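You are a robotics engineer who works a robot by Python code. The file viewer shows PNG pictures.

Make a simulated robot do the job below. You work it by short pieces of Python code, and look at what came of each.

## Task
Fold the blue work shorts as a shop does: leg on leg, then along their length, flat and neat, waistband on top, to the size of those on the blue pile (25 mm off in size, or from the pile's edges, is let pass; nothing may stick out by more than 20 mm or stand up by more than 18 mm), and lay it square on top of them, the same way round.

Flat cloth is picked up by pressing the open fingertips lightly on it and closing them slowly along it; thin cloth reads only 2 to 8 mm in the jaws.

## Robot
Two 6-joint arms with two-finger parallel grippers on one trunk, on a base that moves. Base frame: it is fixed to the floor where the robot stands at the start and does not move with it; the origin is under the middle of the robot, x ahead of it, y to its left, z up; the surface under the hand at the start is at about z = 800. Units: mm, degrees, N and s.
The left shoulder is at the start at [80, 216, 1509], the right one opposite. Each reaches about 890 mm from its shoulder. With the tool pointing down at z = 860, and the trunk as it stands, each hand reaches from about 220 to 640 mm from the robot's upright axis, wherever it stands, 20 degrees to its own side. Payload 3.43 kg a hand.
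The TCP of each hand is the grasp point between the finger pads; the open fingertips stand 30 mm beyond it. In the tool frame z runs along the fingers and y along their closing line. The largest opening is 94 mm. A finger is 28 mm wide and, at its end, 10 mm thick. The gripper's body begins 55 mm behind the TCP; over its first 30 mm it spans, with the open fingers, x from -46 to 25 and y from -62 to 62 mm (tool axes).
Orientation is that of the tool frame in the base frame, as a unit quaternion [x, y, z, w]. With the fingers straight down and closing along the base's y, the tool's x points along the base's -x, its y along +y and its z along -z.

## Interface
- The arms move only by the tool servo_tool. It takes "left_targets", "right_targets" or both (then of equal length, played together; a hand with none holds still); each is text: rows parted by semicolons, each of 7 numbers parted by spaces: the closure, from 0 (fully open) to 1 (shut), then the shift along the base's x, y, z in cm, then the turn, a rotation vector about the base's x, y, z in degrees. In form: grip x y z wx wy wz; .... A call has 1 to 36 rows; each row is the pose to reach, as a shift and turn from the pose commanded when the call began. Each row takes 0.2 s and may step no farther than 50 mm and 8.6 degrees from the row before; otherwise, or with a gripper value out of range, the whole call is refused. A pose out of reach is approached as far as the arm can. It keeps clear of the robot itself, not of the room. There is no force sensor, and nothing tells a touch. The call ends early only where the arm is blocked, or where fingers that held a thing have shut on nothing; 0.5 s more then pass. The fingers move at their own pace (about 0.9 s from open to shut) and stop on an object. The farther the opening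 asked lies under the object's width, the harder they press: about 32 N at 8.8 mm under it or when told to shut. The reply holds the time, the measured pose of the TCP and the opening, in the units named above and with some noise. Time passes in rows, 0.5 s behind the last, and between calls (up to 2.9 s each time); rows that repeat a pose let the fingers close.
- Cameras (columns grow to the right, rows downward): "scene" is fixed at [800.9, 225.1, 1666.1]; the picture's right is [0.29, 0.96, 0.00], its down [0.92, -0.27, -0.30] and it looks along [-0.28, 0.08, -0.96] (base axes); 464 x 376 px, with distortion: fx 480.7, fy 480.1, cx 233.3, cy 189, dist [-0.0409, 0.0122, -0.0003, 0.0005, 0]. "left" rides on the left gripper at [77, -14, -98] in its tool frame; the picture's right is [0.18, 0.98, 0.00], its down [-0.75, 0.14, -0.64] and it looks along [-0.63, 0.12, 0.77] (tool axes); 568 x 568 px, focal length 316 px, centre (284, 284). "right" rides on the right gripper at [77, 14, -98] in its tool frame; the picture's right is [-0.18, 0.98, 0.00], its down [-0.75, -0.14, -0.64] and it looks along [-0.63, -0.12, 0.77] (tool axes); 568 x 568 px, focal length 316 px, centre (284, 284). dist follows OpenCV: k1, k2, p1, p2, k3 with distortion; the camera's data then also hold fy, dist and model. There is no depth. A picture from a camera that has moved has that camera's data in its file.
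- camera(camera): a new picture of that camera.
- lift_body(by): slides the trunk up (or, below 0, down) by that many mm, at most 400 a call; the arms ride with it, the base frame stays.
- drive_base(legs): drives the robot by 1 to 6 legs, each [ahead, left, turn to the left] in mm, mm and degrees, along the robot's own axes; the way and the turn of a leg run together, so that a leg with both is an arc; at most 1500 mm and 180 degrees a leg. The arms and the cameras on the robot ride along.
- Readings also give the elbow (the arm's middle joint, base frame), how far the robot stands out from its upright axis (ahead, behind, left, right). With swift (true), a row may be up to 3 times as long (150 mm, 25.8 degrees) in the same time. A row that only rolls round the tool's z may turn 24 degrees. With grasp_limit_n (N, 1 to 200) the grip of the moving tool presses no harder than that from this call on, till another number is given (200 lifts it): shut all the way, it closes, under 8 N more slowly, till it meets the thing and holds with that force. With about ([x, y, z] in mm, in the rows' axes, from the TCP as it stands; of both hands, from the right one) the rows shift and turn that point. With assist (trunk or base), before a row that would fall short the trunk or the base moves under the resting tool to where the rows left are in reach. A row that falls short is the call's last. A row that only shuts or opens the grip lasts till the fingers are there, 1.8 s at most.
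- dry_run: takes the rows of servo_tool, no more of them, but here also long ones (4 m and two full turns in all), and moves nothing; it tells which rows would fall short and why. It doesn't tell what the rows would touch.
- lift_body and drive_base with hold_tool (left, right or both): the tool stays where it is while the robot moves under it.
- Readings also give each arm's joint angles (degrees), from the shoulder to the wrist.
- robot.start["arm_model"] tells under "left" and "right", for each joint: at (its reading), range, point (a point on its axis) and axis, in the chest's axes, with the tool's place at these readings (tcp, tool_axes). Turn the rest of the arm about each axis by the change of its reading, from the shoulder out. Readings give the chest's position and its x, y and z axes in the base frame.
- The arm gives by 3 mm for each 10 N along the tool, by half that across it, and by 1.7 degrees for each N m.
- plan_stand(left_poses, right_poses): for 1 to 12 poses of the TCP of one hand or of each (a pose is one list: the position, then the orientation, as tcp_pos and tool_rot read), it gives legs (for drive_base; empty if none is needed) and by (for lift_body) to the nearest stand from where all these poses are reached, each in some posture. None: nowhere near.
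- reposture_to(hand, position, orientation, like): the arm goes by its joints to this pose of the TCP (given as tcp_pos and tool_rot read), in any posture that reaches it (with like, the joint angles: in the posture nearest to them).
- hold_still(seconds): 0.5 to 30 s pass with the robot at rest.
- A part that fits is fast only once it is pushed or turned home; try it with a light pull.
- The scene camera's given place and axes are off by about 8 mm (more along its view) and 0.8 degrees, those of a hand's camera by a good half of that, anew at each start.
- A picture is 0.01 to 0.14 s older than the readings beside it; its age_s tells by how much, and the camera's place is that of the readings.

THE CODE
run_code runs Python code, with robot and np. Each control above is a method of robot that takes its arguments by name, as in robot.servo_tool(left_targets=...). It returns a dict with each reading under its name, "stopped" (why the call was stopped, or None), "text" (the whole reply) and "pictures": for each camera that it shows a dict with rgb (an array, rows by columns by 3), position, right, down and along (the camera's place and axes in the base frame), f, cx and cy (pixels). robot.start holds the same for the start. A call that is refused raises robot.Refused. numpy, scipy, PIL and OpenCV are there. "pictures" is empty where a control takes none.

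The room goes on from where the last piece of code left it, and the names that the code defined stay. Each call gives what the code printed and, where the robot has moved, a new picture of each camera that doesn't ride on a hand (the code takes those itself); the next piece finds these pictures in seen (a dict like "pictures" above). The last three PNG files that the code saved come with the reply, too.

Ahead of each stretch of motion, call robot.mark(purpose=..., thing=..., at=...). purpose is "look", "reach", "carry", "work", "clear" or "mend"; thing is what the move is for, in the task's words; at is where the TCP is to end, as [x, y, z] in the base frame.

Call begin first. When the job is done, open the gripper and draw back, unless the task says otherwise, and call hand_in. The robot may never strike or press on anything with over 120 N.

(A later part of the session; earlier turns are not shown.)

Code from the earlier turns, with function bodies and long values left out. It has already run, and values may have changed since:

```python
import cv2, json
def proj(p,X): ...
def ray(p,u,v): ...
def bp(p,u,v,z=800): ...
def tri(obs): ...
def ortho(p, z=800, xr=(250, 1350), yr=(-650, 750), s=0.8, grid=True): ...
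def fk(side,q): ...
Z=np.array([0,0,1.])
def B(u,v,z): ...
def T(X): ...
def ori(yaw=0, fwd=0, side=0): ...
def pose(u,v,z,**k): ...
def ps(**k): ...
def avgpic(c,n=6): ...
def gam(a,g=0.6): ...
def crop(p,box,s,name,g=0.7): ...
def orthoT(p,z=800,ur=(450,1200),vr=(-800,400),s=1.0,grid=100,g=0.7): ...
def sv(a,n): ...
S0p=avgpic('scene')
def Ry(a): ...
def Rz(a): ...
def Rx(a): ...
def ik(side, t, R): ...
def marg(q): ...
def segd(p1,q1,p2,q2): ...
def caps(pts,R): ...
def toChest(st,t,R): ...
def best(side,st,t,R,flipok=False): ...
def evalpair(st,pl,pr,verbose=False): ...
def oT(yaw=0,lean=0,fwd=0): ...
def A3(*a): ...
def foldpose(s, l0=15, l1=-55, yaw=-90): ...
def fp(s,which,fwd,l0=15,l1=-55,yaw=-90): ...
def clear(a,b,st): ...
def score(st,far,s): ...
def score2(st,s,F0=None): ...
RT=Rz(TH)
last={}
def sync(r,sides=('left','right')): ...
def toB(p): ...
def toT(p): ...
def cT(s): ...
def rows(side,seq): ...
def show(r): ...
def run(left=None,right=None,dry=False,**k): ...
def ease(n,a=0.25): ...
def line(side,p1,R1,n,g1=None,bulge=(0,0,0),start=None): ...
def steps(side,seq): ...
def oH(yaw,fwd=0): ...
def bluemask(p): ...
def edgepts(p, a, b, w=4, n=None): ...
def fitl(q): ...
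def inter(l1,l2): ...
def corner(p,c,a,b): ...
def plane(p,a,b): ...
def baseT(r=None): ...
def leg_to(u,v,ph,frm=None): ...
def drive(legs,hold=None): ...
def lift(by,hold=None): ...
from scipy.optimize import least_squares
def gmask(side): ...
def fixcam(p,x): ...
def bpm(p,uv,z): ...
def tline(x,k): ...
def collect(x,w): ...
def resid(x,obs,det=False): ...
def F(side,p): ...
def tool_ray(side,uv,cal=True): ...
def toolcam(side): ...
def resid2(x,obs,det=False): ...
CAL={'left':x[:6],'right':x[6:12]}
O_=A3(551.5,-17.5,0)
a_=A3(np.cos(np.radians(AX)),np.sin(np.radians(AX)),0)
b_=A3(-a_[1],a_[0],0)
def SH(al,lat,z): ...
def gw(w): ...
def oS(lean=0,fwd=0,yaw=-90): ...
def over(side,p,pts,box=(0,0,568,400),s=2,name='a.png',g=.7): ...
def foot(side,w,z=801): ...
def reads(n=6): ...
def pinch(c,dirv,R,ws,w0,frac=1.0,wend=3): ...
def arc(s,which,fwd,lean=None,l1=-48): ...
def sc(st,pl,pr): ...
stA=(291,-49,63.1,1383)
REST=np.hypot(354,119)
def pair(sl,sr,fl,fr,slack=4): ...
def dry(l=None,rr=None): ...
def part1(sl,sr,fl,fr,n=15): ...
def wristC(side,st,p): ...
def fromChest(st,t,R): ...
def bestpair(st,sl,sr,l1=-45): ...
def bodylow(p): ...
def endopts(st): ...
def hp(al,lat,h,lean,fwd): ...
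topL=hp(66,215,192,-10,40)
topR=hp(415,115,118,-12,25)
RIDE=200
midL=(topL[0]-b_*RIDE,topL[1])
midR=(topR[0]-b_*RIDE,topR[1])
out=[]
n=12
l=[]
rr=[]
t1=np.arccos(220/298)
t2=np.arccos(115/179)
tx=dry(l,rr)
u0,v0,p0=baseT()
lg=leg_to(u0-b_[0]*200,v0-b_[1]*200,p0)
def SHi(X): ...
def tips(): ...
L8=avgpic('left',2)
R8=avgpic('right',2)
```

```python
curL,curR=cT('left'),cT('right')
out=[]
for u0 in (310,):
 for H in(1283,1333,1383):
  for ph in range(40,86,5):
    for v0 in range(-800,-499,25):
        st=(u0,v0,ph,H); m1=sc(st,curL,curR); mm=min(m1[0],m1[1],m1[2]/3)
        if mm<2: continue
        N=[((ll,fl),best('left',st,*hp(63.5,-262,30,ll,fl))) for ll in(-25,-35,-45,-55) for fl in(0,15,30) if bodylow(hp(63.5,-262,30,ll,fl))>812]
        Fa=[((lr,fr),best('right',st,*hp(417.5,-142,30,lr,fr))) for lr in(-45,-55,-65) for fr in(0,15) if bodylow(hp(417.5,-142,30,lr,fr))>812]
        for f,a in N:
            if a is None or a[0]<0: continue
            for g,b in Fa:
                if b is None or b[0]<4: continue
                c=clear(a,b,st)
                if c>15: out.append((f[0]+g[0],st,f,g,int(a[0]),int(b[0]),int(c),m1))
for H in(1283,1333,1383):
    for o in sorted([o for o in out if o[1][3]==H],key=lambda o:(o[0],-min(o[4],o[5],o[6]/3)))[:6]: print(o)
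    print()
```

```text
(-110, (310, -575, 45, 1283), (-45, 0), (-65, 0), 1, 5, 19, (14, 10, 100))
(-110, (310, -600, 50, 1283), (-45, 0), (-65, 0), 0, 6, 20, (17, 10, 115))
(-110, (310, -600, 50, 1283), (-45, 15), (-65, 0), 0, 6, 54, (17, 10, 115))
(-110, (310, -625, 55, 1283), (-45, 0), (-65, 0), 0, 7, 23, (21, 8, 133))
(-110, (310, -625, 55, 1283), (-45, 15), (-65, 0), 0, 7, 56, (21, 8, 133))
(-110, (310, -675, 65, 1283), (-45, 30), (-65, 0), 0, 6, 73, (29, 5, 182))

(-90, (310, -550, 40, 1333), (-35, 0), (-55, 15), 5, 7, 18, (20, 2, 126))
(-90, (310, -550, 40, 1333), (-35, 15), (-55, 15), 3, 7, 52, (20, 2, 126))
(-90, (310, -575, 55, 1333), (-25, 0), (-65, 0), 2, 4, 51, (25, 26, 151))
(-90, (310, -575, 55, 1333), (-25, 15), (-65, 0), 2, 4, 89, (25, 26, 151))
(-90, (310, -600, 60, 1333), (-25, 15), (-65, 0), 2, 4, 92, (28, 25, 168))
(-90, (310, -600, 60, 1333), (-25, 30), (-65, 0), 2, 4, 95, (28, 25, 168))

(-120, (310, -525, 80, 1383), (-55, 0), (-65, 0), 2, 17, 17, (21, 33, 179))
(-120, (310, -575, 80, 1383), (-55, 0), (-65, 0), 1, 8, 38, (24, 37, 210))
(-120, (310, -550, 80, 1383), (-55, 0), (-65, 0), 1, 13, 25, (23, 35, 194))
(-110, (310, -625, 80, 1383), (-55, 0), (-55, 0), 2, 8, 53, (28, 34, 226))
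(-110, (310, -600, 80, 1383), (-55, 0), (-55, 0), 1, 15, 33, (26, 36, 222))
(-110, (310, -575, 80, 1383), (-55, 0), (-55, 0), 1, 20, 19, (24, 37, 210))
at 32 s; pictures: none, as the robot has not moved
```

```python
u0,v0,p0=baseT()
for H in (1383,1330,1275):
    print(H,[sc((u0+(310-u0)*f,v0+(-635-v0)*f,p0+(55-p0)*f,H),curL,curR) for f in(0,.25,.5,.75,.9,1)], best('left',(u0,v0,p0,H),*curL)[1])
for st in((310,-635,55,1275),(310,-650,58,1275),(310,-625,55,1275),(310,-660,60,1275)):
    print(st,[sc(st,a,b) for a,b in((hp(66,-90,205,-20,40),hp(415,-92,112,-30,20)),(hp(66,-175,185,-28,35),hp(415,-105,92,-45,10)),(hp(65,-230,110,-38,25),hp(416,-128,60,-57,4)),(hp(63.5,-262,30,-45,15),hp(417.5,-142,30,-65,0)),(hp(40,-290,50,-45,15),hp(440,-170,50,-65,0)))],sc(st[:3]+(1383,),curL,curR))
```

```text
1383 [(-1, 27, 88), (16, 29, 110), (32, 33, 138), (33, 34, 184), (34, 5, 199), (35, -99, 0)] [-57.6   0.2   0.  124.1  -9.3 -84.1 -90.3]
1330 [(-1, 17, 88), (16, 20, 115), (23, 25, 124), (24, 34, 141), (26, 17, 157), (28, -99, 0)] [-57.6   5.1   0.  129.4  -9.3 -94.3 -92. ]
1275 [(-1, 7, 68), (11, 11, 71), (13, 17, 82), (16, 26, 101), (18, 27, 118), (20, 4, 132)] [ -57.6   11.9    0.   133.6   -9.6 -105.1  -93.8]
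(310, -635, 55, 1275) [(17, 27, 93), (16, 26, 77), (8, 20, 67), (1, 6, 59), (-2, 10, 63)] (35, -99, 0)
(310, -650, 58, 1275) [(19, 26, 101), (17, 26, 82), (8, 20, 71), (1, 6, 61), (-2, 10, 65)] (37, -99, 0)
(310, -625, 55, 1275) [(17, 32, 90), (15, 31, 75), (7, 23, 67), (0, 10, 50), (-4, 13, 56)] (35, -99, 0)
(310, -660, 60, 1275) [(21, 25, 106), (19, 26, 86), (8, 19, 73), (1, 6, 62), (-2, 10, 67)] (35, -99, 0)
at 32 s; pictures: none, as the robot has not moved
```

```python
r=lift(-108,'both'); print(r['stopped']); tips()
if not r['stopped']:
    lg=leg_to(310,-625,55); print(lg)
    r=drive([lg],'both'); tips()
L9=avgpic('left',2); R9=avgpic('right',2)
crop(L9,(0,0,568,400),2,'a.png',.6); crop(R9,(0,0,568,400),2,'b.png',.6)
```

```text
left T [ 598.5    1.  1014.2] err [ 0.2  1.3 -0.1] rot err 0.2 w 4.3 q [-57.   1.   0. 125.  -9. -86. -91.]
right T [959.4 -79.4 945.8] err [ 0.4  1.4 -0.2] rot err 0.0 w 10.5 q [ 40.   6.   0. 112.   4. -90. 107.]
t 33.5 base T [ 307.8 -245.1] ph 63.1 H 1372.8
None
left tip (along,lat,z) [ 67.2  20.3 991.6]
right tip (along,lat,z) [414.9 -84.6 919.2]
[-324.9, -197.4, -8.1]
left T [ 596.6    1.5 1013.6] err [-1.9  0.5 -0.6] rot err 0.2 w 4.3 q [  -7.   19.    0.  101.   19.  -83. -127.]
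right T [956.9 -77.1 946.1] err [-2.5  2.3  0.3] rot err 0.3 w 10.5 q [  1.  44.   0.  52. -12. -70. 140.]
t 40.6 base T [ 311.4 -566.5] ph 56.1 H 1372.9
stands out: [800.0, 400.0, 380.0, 380.0]
cut short: leg 1
left tip (along,lat,z) [ 65.3  20.8 990.9]
right tip (along,lat,z) [412.6 -82.  919.6]
at 41 s; pictures: scene, a.png, b.png
```

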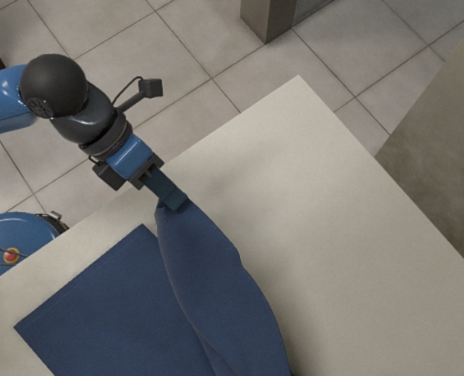

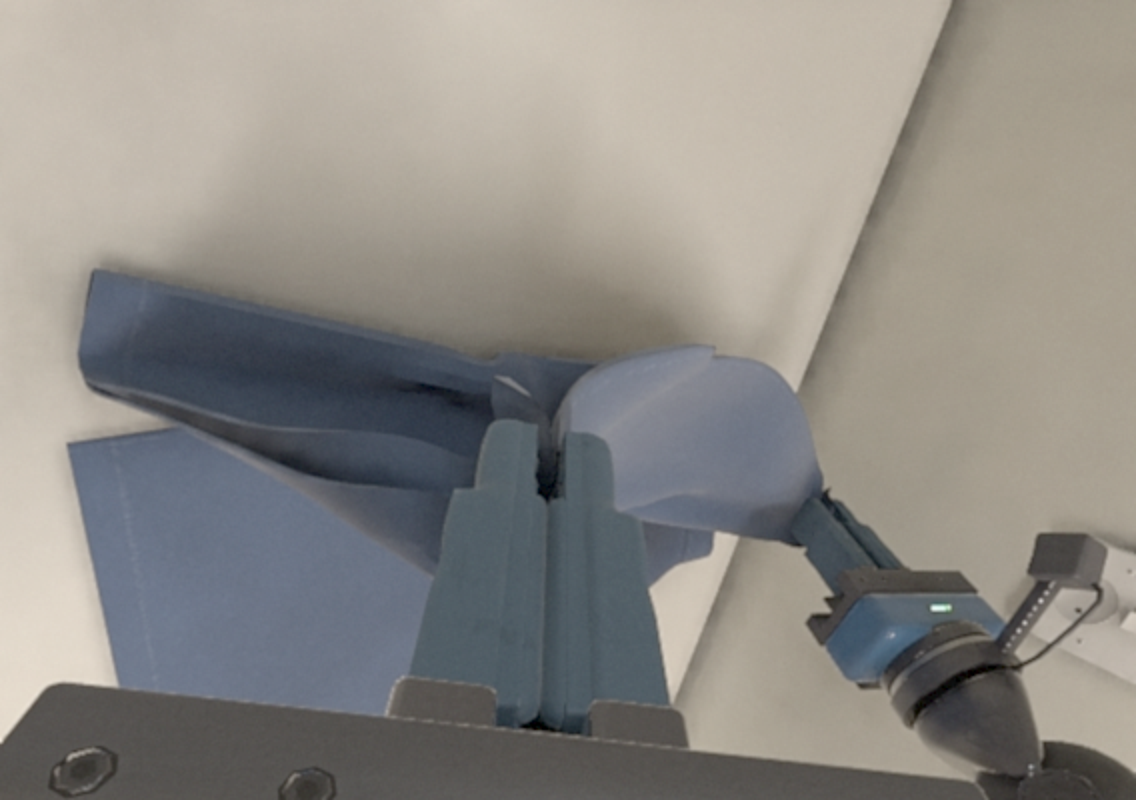

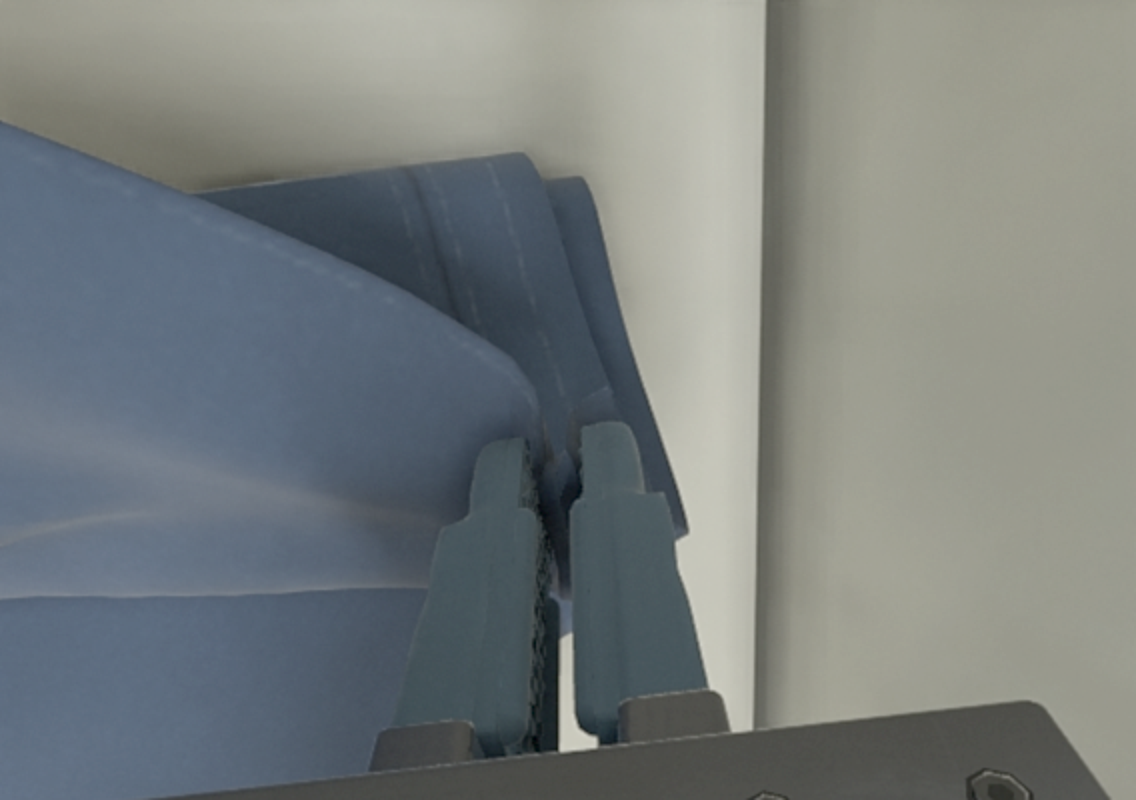

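```python
r=lift(-100,'both'); tips()
if r['chest position'][2]<1290:
    lg=leg_to(312,-622,54); print(lg)
    r=drive([lg],'both'); tips()
def stand(): return baseT()+(last['r']['chest position'][2],)
st=stand(); print(st)
print([sc(st,a,b) for a,b in((hp(66,-90,205,-20,40),hp(415,-92,112,-30,20)),(hp(66,-175,185,-28,35),hp(415,-105,92,-45,10)),(hp(65,-230,110,-38,25),hp(416,-128,60,-57,4)),(hp(63.5,-262,30,-45,15),hp(417.5,-142,30,-65,0)),(hp(40,-290,50,-45,15),hp(440,-170,50,-65,0)))])
```

```text
left T [ 597.4    1.2 1014. ] err [ 0.8 -0.3  0.4] rot err 0.2 w 4.3 q [  -8.   27.    0.  109.   19.  -98. -122.]
right T [956.9 -77.4 946.6] err [-0.  -0.3  0.5] rot err 0.0 w 10.5 q [  1.  46.   0.  65. -11. -86. 137.]
t 43.2 base T [ 311.4 -566.5] ph 56.1 H 1273.2
left tip (along,lat,z) [ 66.1  20.6 991.3]
right tip (along,lat,z) [412.6 -82.3 920.1]
[-45.1, -32.2, -2.1]
left T [ 597.1    1.8 1013.9] err [-0.3  0.6 -0.1] rot err 0.2 w 4.3 q [  -1.   31.    0.  101.   22.  -96. -127.]
right T [957.4 -76.7 946.6] err [0.5 0.7 0. ] rot err 0.3 w 10.5 q [ -4.  60.   0.  38. -13. -73. 143.]
t 45.5 base T [ 314.6 -621.6] ph 54.3 H 1273.3
stands out: [850.0, 390.0, 360.0, 370.0]
left tip (along,lat,z) [ 65.9  21.2 991.3]
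right tip (along,lat,z) [413.1 -81.8 920.1]
(np.float64(314.56560667510666), np.float64(-621.6217572584811), 54.3, 1273.3)
[(16, 34, 86), (14, 33, 72), (7, 26, 63), (0, 12, 48), (-4, 16, 54)]
at 46 s; pictures: scene
```

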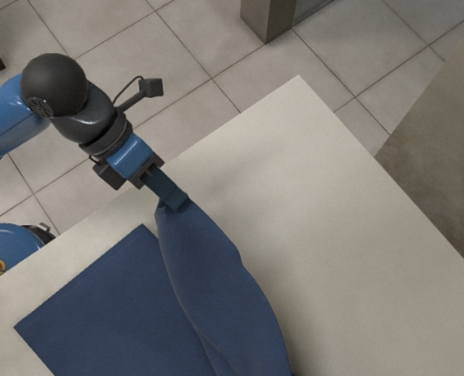

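```python
from scipy.interpolate import CubicSpline, PchipInterpolator
def via(W,n,g=1,a=.3,fn=None):
    W=np.array(W,float); cs=CubicSpline(np.linspace(0,1,len(W)),W,bc_type='natural') if len(W)>2 else (lambda e: W[0]+(W[1]-W[0])*e)
    return [((fn or hp)(*cs(e)),g) for e in ease(n,a)]
WL=[(66,21,189,-10,40),(66,-70,208,-22,36),(66,-150,192,-34,28),(65,-212,132,-45,20)]
WR=[(413,-82,118,-12,25),(414,-90,116,-30,17),(415,-102,104,-48,8),(416,-120,78,-65,0)]
n=13; l=via(WL,n); rr=via(WR,n)
print(steps('left',l),steps('right',rr),[round(np.linalg.norm(a[0][0]+30*a[0][1][:,2]-b[0][0]-30*b[0][1][:,2])) for a,b in zip(l,rr)],[sc(st,a[0],b[0]) for a,b in zip(l,rr)])
tx=dry(l,rr); print(tx)
if 'short' not in tx:
    r=run(l,rr); tips()
    L9=avgpic('left',2); R9=avgpic('right',2)
    crop(L9,(0,0,568,400),2,'a.png',.6); crop(R9,(0,0,568,400),2,'b.png',.6); crop(avgpic('scene',3),(0,130,330,376),3,'c.png',.55)
```

```text
(np.float64(31.549368110195378), np.float64(4.829444445452407)) (np.float64(12.166548092963895), np.float64(6.677757473279755)) [368, 366, 364, 361, 361, 361, 362, 363, 364, 365, 366, 367, 367] [(18, 11, 121), (18, 14, 117), (17, 19, 110), (15, 25, 103), (13, 30, 96), (12, 33, 91), (11, 34, 87), (11, 33, 83), (12, 31, 78), (12, 27, 74), (9, 24, 72), (7, 22, 71), (6, 21, 71)]
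every row is in reach
left T [ 625.9 -245.5  953.2] err [ 0.1  0.4 -0.7] rot err 0.1 w 4.3 q [ -49.   14.    0.  112.  -46. -101. -102.]
right T [ 976.5 -134.5  892.5] err [-0.5  0.  -0.2] rot err 0.2 w 10.7 q [ 16.  40.   0.  49.  61. -59. 106.]
t 48.9 base T [ 314.6 -621.6] ph 54.3 H 1273.3
left joints allow a turn about the tool's z of: [70.0, -270.0]
right joints allow a turn about the tool's z of: [60.0, -270.0]
left tip (along,lat,z) [  65. -212.  934.]
right tip (along,lat,z) [ 416. -120.  880.]
at 49 s; pictures: scene, a.png, b.png, c.png
```

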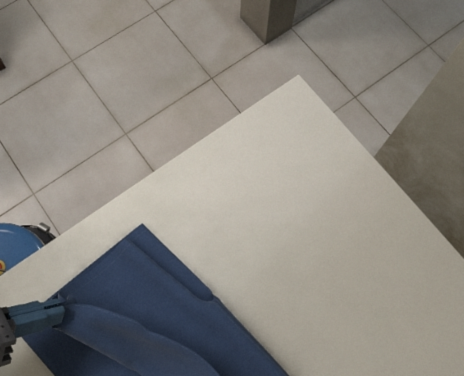

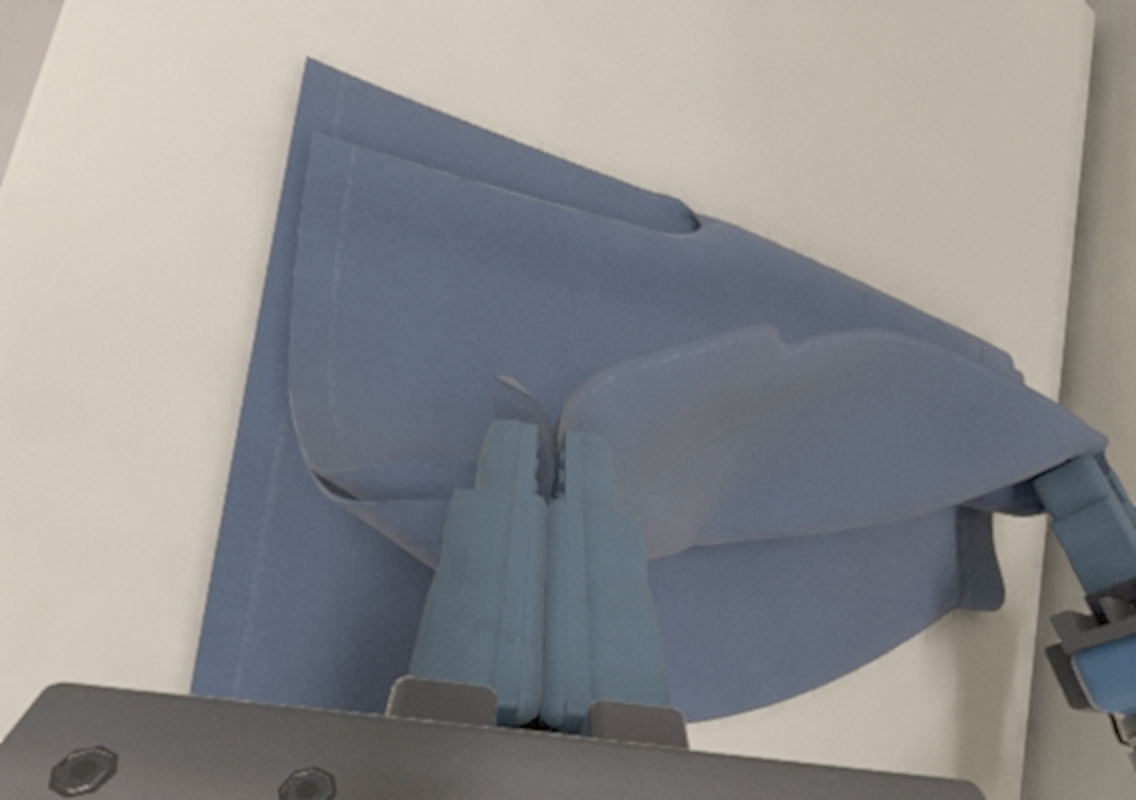

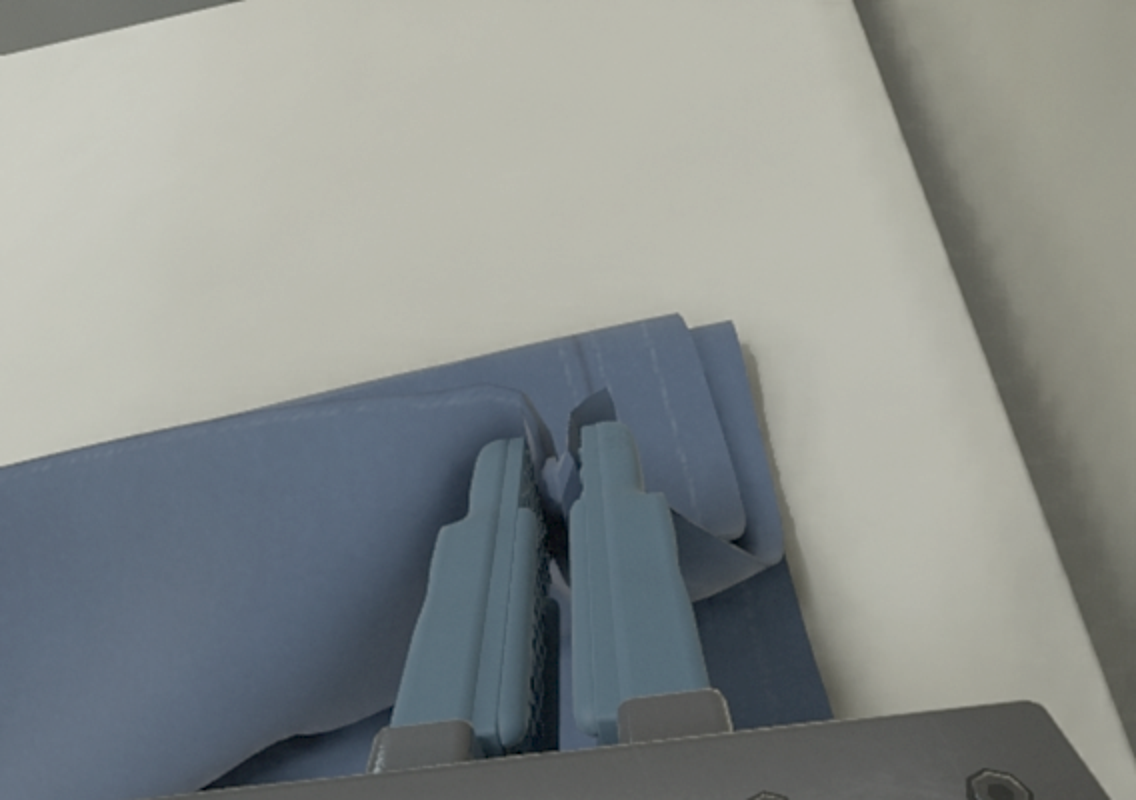

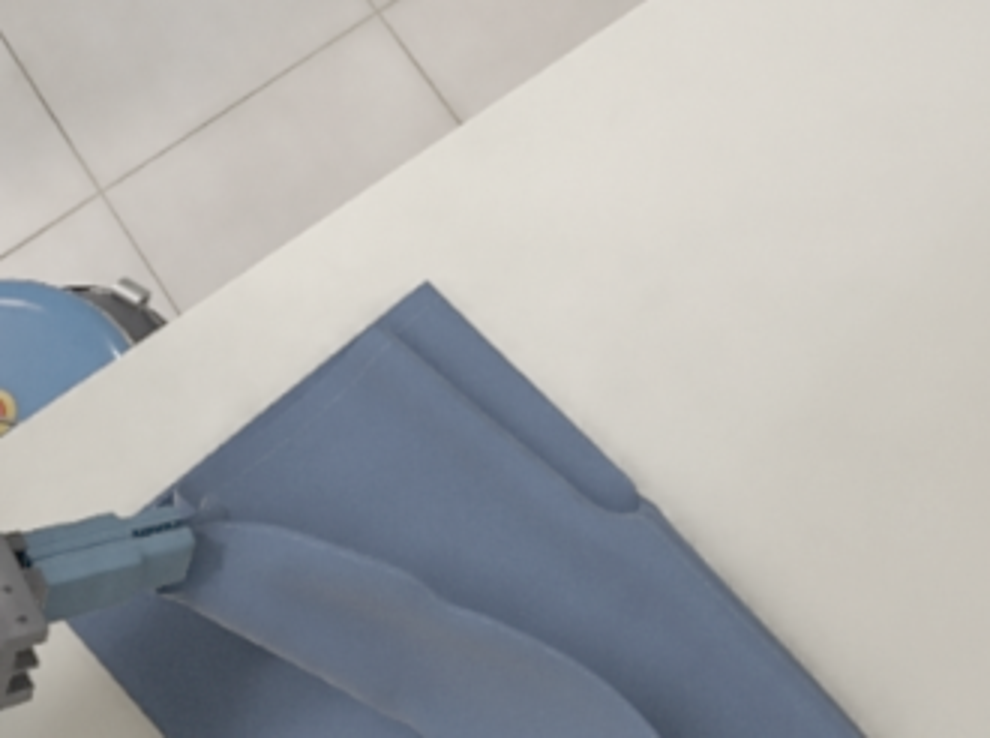

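```python
def orthoS(p,z=802,ar=(-50,530),lr=(-380,80),s=1.8,grid=50,g=0.6):
    H=int((ar[1]-ar[0])*s);W=int((lr[1]-lr[0])*s)
    A,Bv=np.meshgrid(ar[1]-np.arange(H)/s,lr[1]-np.arange(W)/s,indexing='ij')
    X=(O_+A[...,None]*a_+Bv[...,None]*b_+z*Z)@RT.T
    uv=proj(p,X).astype(np.float32)
    im=np.ascontiguousarray(gam(cv2.remap(p['rgb'],uv[...,0],uv[...,1],cv2.INTER_CUBIC),g)); ov=im.copy()
    for x in range(int(np.ceil(ar[0]/grid))*grid,int(ar[1]),grid):
        r=int(round((ar[1]-x)*s)); cv2.line(ov,(0,r),(W,r),(255,255,0),1)
        for m in(im,ov): cv2.putText(m,str(x),(2,r-2),0,0.45,(255,0,0),1)
    for y in range(int(np.ceil(lr[0]/grid))*grid,int(lr[1]),grid):
        c=int(round((lr[1]-y)*s)); cv2.line(ov,(c,0),(c,H),(255,255,0),1)
        for m in(im,ov): cv2.putText(m,str(y),(c+2,12),0,0.45,(255,0,0),1)
    return cv2.addWeighted(im,.7,ov,.3,0)
# calibrate the scene camera on known points
sp=[((283.2,110.6),A3(528.5,298,806)),((172.2,199.7),A3(548.6,18,803)),((12.6,326.2),A3(574.5,-333,802)),((222.7,290.2),A3(740,-4,802)),((421.5,342.6),A3(1017,213,806)),((298.6,74.6),A3(481.4,378.1,799.5))]
def rs(x): 
    q=fixcam(S0p,x); return np.r_[np.concatenate([proj(q,RT@X)-uv for uv,X in sp])/.8,x/[6,6,10,.7,.7,.7]]
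xs=least_squares(rs,np.zeros(6)).x; print(xs,rs(xs)); CAL['scene']=xs
S9=avgpic('scene',4)
sv(orthoS(F('left',L9),806),'a.png'); sv(orthoS(F('right',R9),812,ar=(250,530),lr=(-220,80),s=3,grid=25),'b.png'); sv(orthoS(F('scene',S9),806),'c.png')
```

```text
[-0.4 -5.   8.7  1.2  0.6  0.2] [-0.8 -0.2 -0.6 -0.8  0.8 -0.1  0.6 -0.6  0.1  1.2 -0.3  0.2 -0.1 -0.8  0.9  1.7  0.8  0.3]
at 49 s; pictures: a.png, b.png, c.png
```

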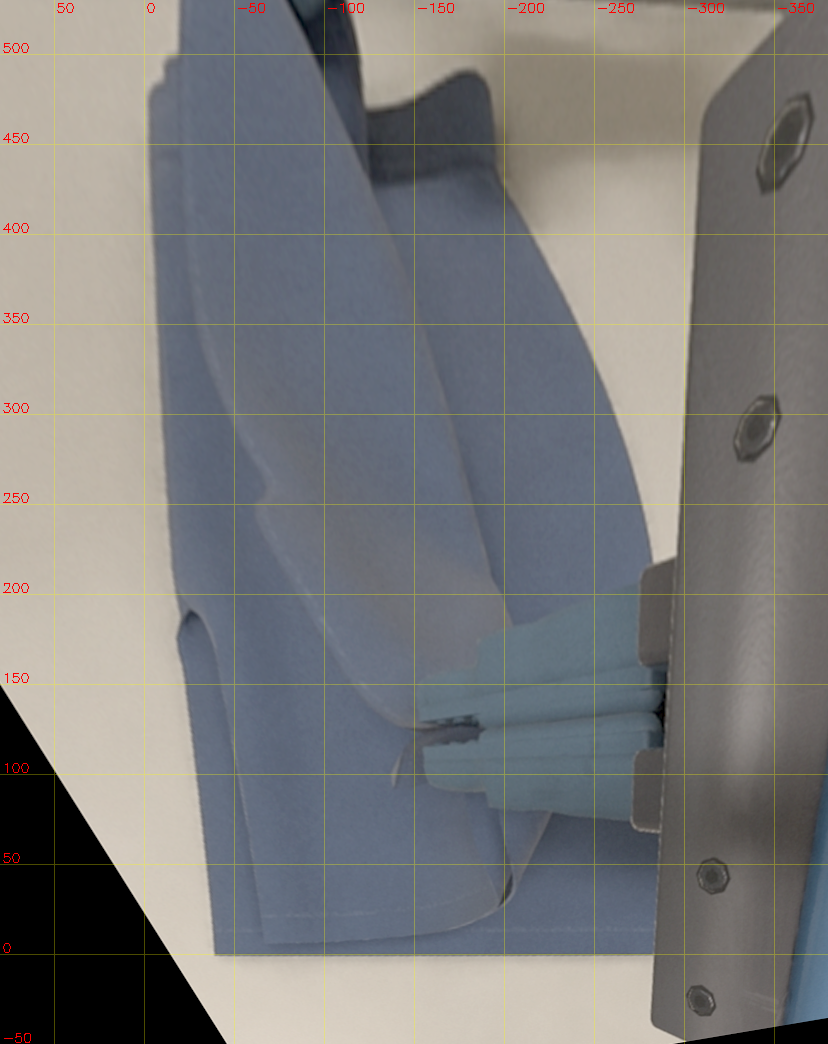

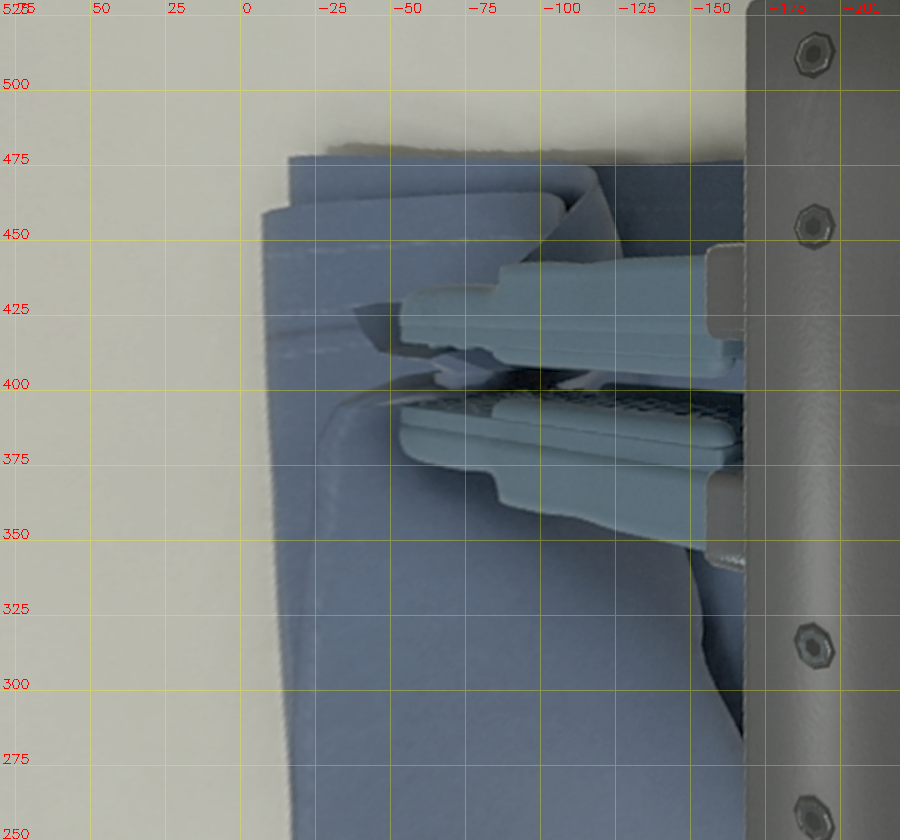

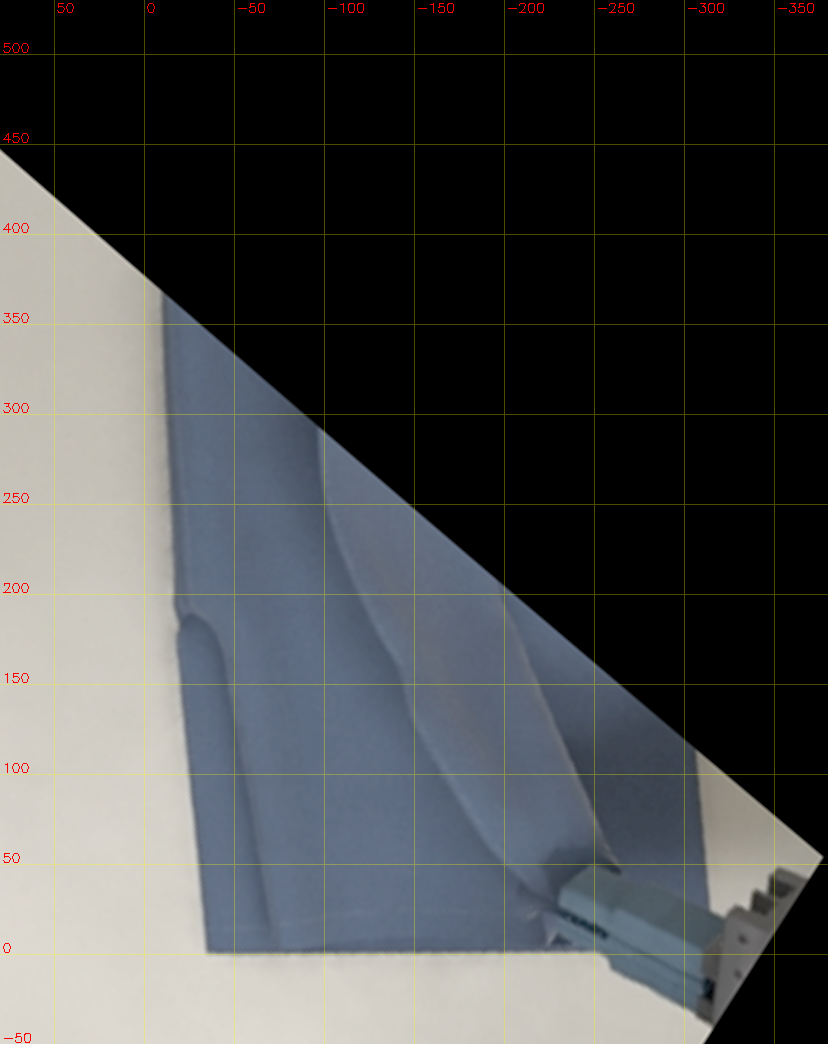

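```python
WL=[(65,-212,132,-45,20),(66,-135,210,-40,35),(66,-65,262,-34,47),(66,-5,268,-30,52)]
WR=[(416,-120,78,-65,0),(414,-92,108,-60,3),(411,-66,130,-55,8),(408,-50,138,-52,12)]
n=11; l=via(WL,n); rr=via(WR,n)
def chk(l,rr):
    st=stand(); print(steps('left',l),steps('right',rr),[round(np.linalg.norm(a[0][0]+30*a[0][1][:,2]-b[0][0]-30*b[0][1][:,2])) for a,b in zip(l,rr)],[sc(st,a[0],b[0]) for a,b in zip(l,rr)])
    tx=dry(l,rr); print(tx); return 'short' not in tx
if chk(l,rr):
    robot.mark(purpose='mend',thing='blue work shorts: lay the top leg again, it slid too far',at=[float(x) for x in RT@l[-1][0][0]])
    r=run(l,rr); tips()
    L9=avgpic('left',2); R9=avgpic('right',2); S9=avgpic('scene',3)
    crop(L9,(0,0,568,400),2,'a.png',.6); sv(orthoS(F('left',L9),806),'b.png'); crop(S9,(0,130,330,376),3,'c.png',.55)
```

```text
(np.float64(41.5158538085087), np.float64(6.032743525392389)) (np.float64(16.610354451460378), np.float64(2.8523196868873204)) [366, 365, 364, 365, 367, 368, 370, 369, 369, 369, 369] [(7, 22, 71), (10, 22, 71), (14, 24, 73), (18, 25, 76), (19, 26, 81), (20, 27, 86), (21, 27, 90), (23, 27, 94), (25, 27, 96), (26, 27, 98), (27, 27, 99)]
every row is in reach
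left T [ 598.4  -34.5 1085.9] err [ 0.  -0.3 -0.1] rot err 0.2 w 4.3 q [  -9.   24.    0.  120.    4.  -87. -114.]
right T [959.6 -62.2 957.9] err [-0.3 -0.2 -0.2] rot err 0.2 w 10.5 q [  6.  48.   0.  53.  34. -59. 122.]
t 52.3 base T [ 314.6 -621.6] ph 54.3 H 1273.3
left joints allow a turn about the tool's z of: [50.0, -280.0]
right joints allow a turn about the tool's z of: [50.0, -290.0]
left tip (along,lat,z) [  66.   -5. 1070.]
right tip (along,lat,z) [408. -50. 940.]
at 53 s; pictures: scene, a.png, b.png, c.png
```

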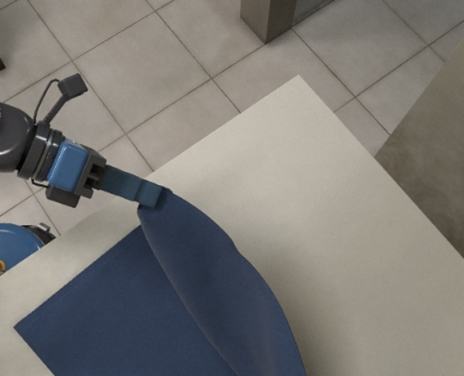

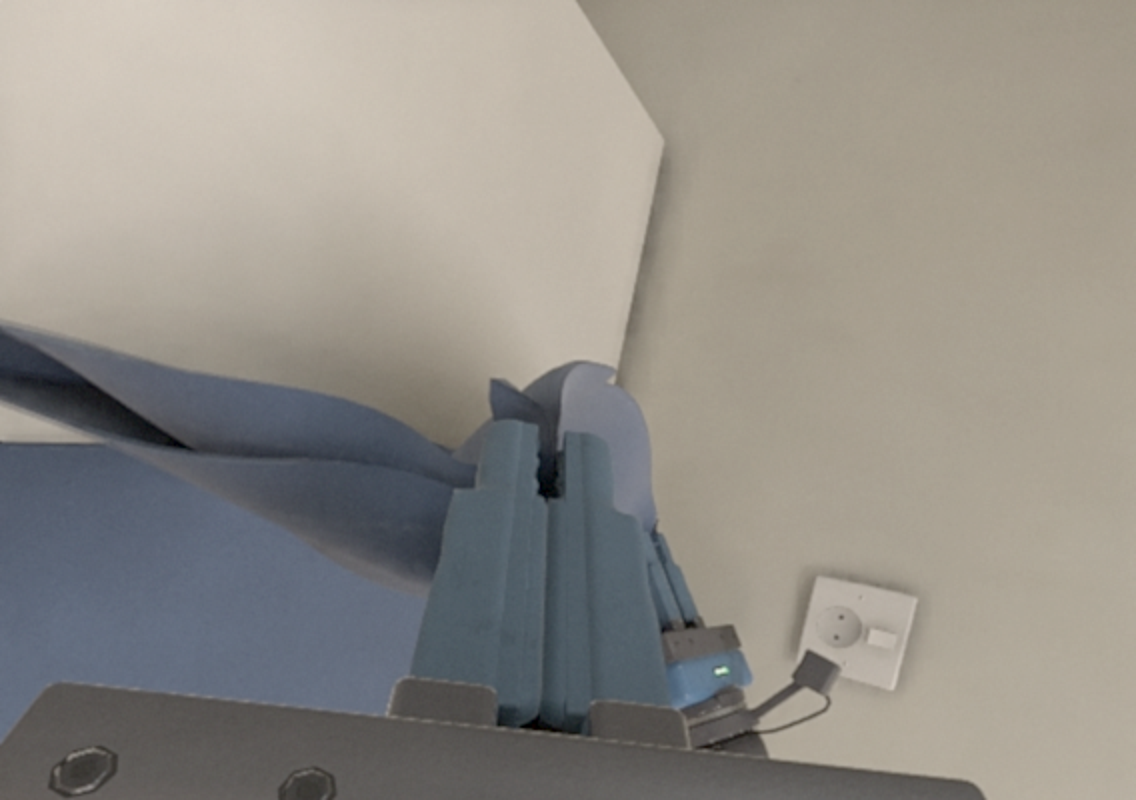

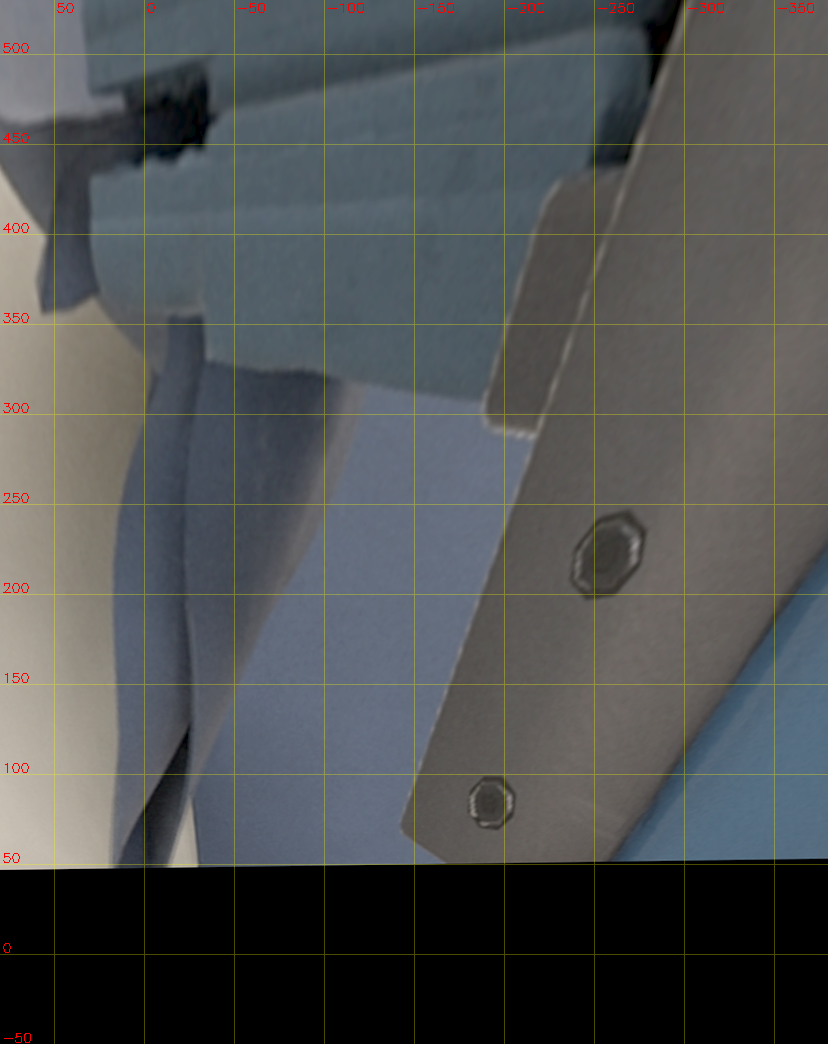

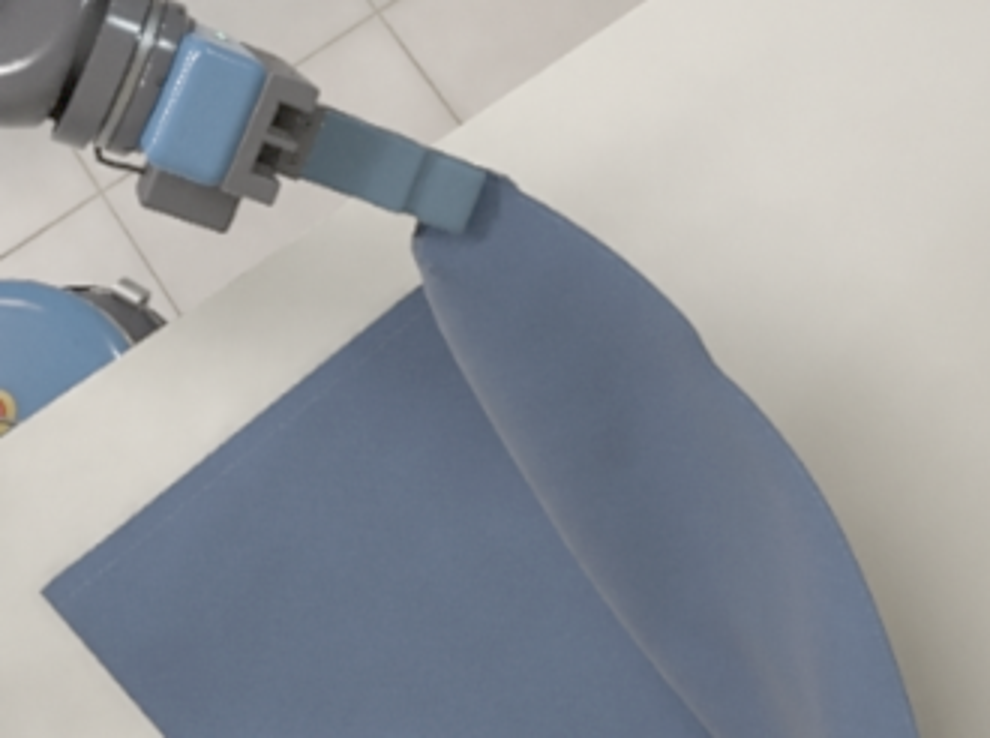

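```python
WL=[(66,-5,268,-30,52),(66,-62,230,-35,42),(66,-117,180,-40,31),(65,-170,128,-45,20)]
WR=[(408,-50,138,-52,12),(411,-72,120,-56,8),(414,-94,99,-61,4),(417,-115,78,-65,0)]
n=11; l=via(WL,n); rr=via(WR,n)
if chk(l,rr):
    robot.mark(purpose='work',thing='blue work shorts: lay the left leg on the right leg',at=[float(x) for x in RT@hp(63.5,-262,30,-45,15)[0]])
    r=run(l,rr); tips()
    L9=avgpic('left',2); R9=avgpic('right',2); S9=avgpic('scene',3)
    crop(L9,(0,0,568,400),2,'a.png',.6); sv(orthoS(F('scene',S9),806),'b.png'); sv(orthoS(F('right',R9),812,ar=(250,530),lr=(-220,80),s=3,grid=25),'c.png')
```

```text
(np.float64(29.70769615272787), np.float64(4.761916841219504)) (np.float64(13.018696474985246), np.float64(2.53791704926613)) [368, 367, 365, 363, 361, 359, 358, 358, 359, 359, 360] [(26, 27, 98), (26, 27, 95), (25, 27, 91), (24, 27, 86), (22, 27, 82), (21, 25, 78), (20, 24, 75), (18, 22, 73), (15, 20, 72), (13, 19, 71), (12, 19, 71)]
every row is in reach
left T [ 621.9 -204.4  950.4] err [-0.9 -0.3  0.5] rot err 0.3 w 4.2 q [ -43.   14.    0.  112.  -42.  -97. -106.]
right T [ 977.  -130.1  892.8] err [-0.6 -0.6  0.1] rot err 0.1 w 10.7 q [ 16.  41.   0.  47.  61. -58. 105.]
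t 55.6 base T [ 314.6 -621.6] ph 54.3 H 1273.3
left joints allow a turn about the tool's z of: [60.0, -270.0]
right joints allow a turn about the tool's z of: [60.0, -270.0]
left tip (along,lat,z) [  65. -170.  930.]
right tip (along,lat,z) [ 417. -115.  880.]
at 56 s; pictures: scene, a.png, b.png, c.png
```

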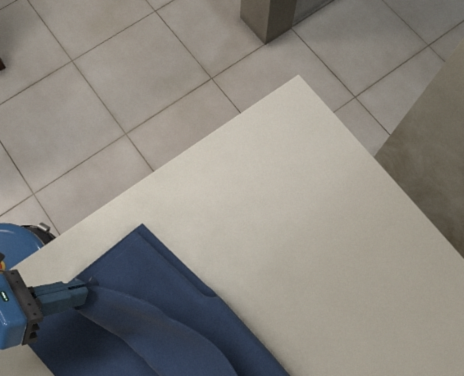

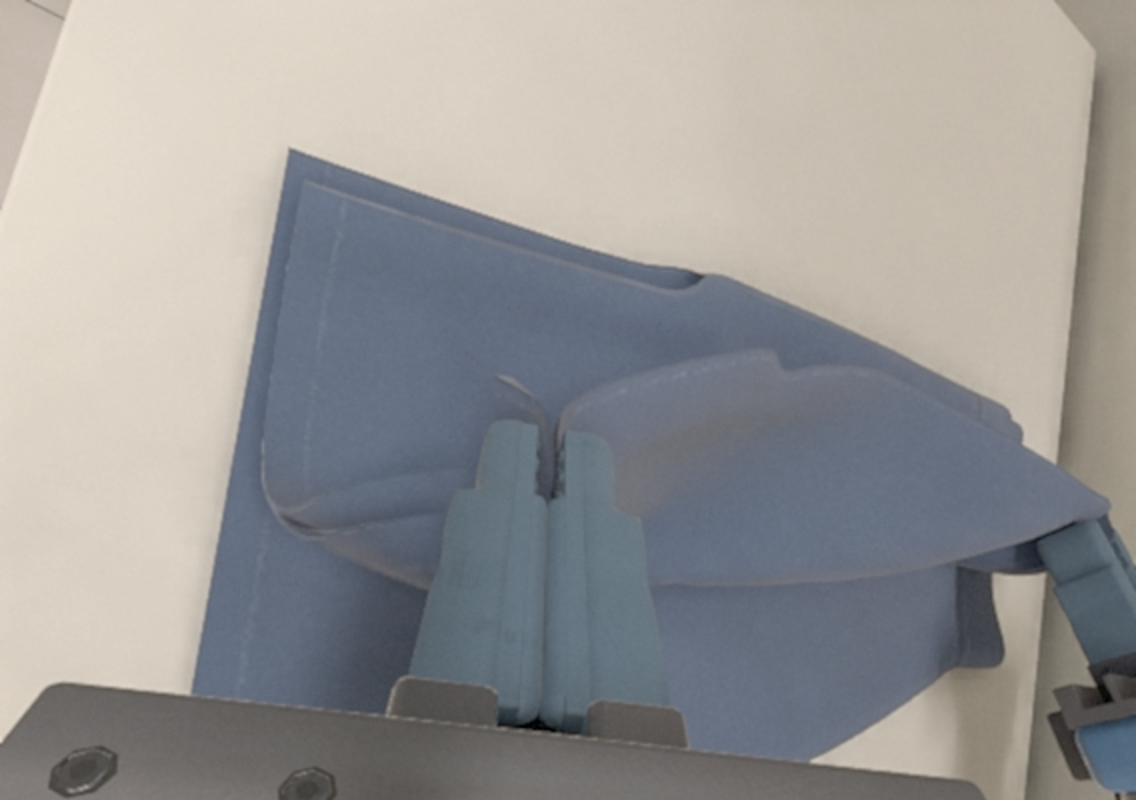

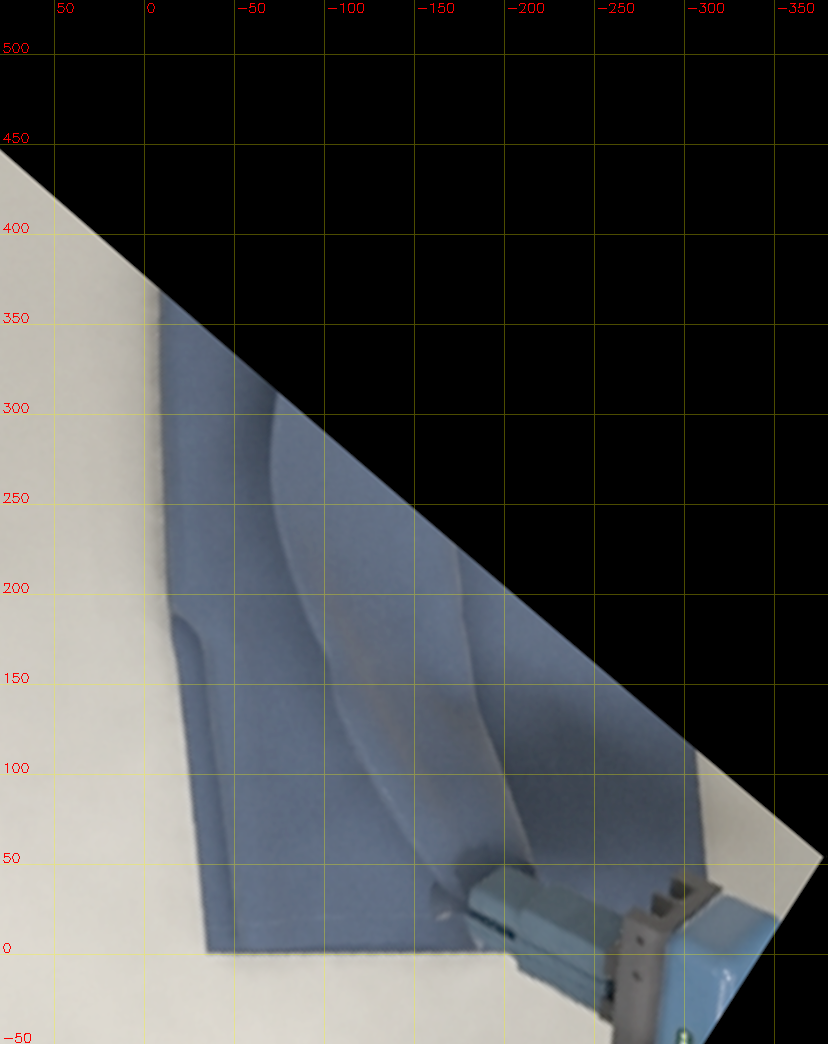

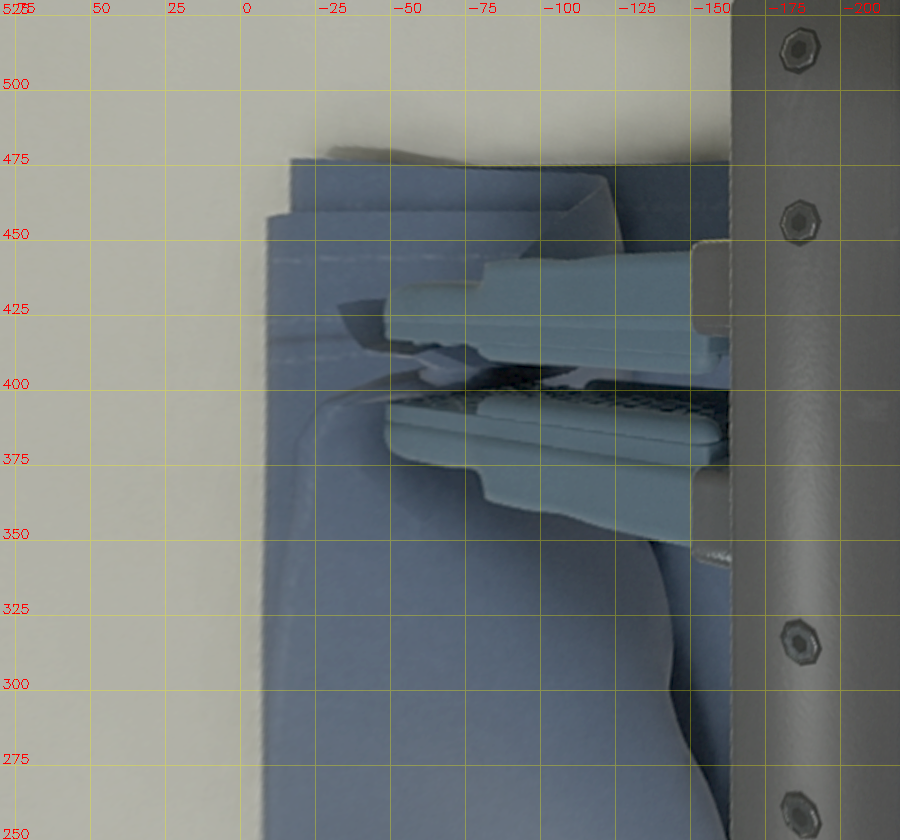

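```python
WL=[(65,-170,128,-45,20),(66,-95,205,-40,33),(66,-25,255,-35,44),(66,32,262,-32,48)]
WR=[(417,-115,78,-65,0),(415,-80,112,-61,4),(413,-42,138,-58,8),(411,-5,146,-56,10)]
n=11; l=via(WL,n); rr=via(WR,n)
WL=[(66,32,262,-32,48),(66,-25,226,-36,40),(66,-85,178,-40,30),(64,-142,126,-45,20)]
WR=[(411,-5,146,-56,10),(413,-35,126,-59,7),(415,-65,102,-62,3),(417,-93,77,-65,0)]
l+=via(WL,n); rr+=via(WR,n)
if chk(l,rr):
    robot.mark(purpose='mend',thing='blue work shorts: bring the top leg level with the lower one',at=[float(x) for x in RT@l[-1][0][0]])
    r=run(l,rr); tips()
    L9=avgpic('left',2); R9=avgpic('right',2); S9=avgpic('scene',3)
    crop(L9,(0,0,568,400),2,'a.png',.6); sv(orthoS(F('scene',S9),806),'b.png'); sv(orthoS(F('right',R9),812,ar=(250,530),lr=(-220,80),s=3,grid=25),'c.png')
```

```text
(np.float64(40.83736856272503), np.float64(5.3626624713062885)) (np.float64(19.61811954914817), np.float64(2.163564469563518)) [360, 359, 360, 361, 363, 365, 367, 367, 366, 366, 366, 366, 365, 363, 362, 360, 358, 358, 358, 359, 359, 360] [(13, 19, 71), (16, 20, 73), (19, 21, 76), (20, 22, 81), (21, 21, 87), (22, 20, 93), (24, 17, 99), (26, 12, 104), (27, 9, 108), (28, 6, 110), (28, 5, 110), (28, 6, 109), (27, 7, 106), (26, 9, 100), (25, 11, 94), (24, 12, 88), (23, 12, 83), (22, 12, 79), (21, 12, 75), (19, 12, 73), (17, 11, 72), (16, 11, 72)]
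every row is in reach
left T [ 620.  -176.4  948.3] err [ 0.2 -0.2  0.4] rot err 0.4 w 4.0 q [ -39.   15.    0.  110.  -40.  -95. -107.]
right T [ 975.6 -107.2  892.1] err [-0.5  0.3  0.4] rot err 0.3 w 10.7 q [ 14.  45.   0.  40.  62. -55. 102.]
t 60.9 base T [ 314.6 -621.6] ph 54.3 H 1273.2
left joints allow a turn about the tool's z of: [60.0, -280.0]
right joints allow a turn about the tool's z of: [70.0, -270.0]
left tip (along,lat,z) [  64. -142.  928.]
right tip (along,lat,z) [417. -93. 879.]
at 61 s; pictures: scene, a.png, b.png, c.png
```

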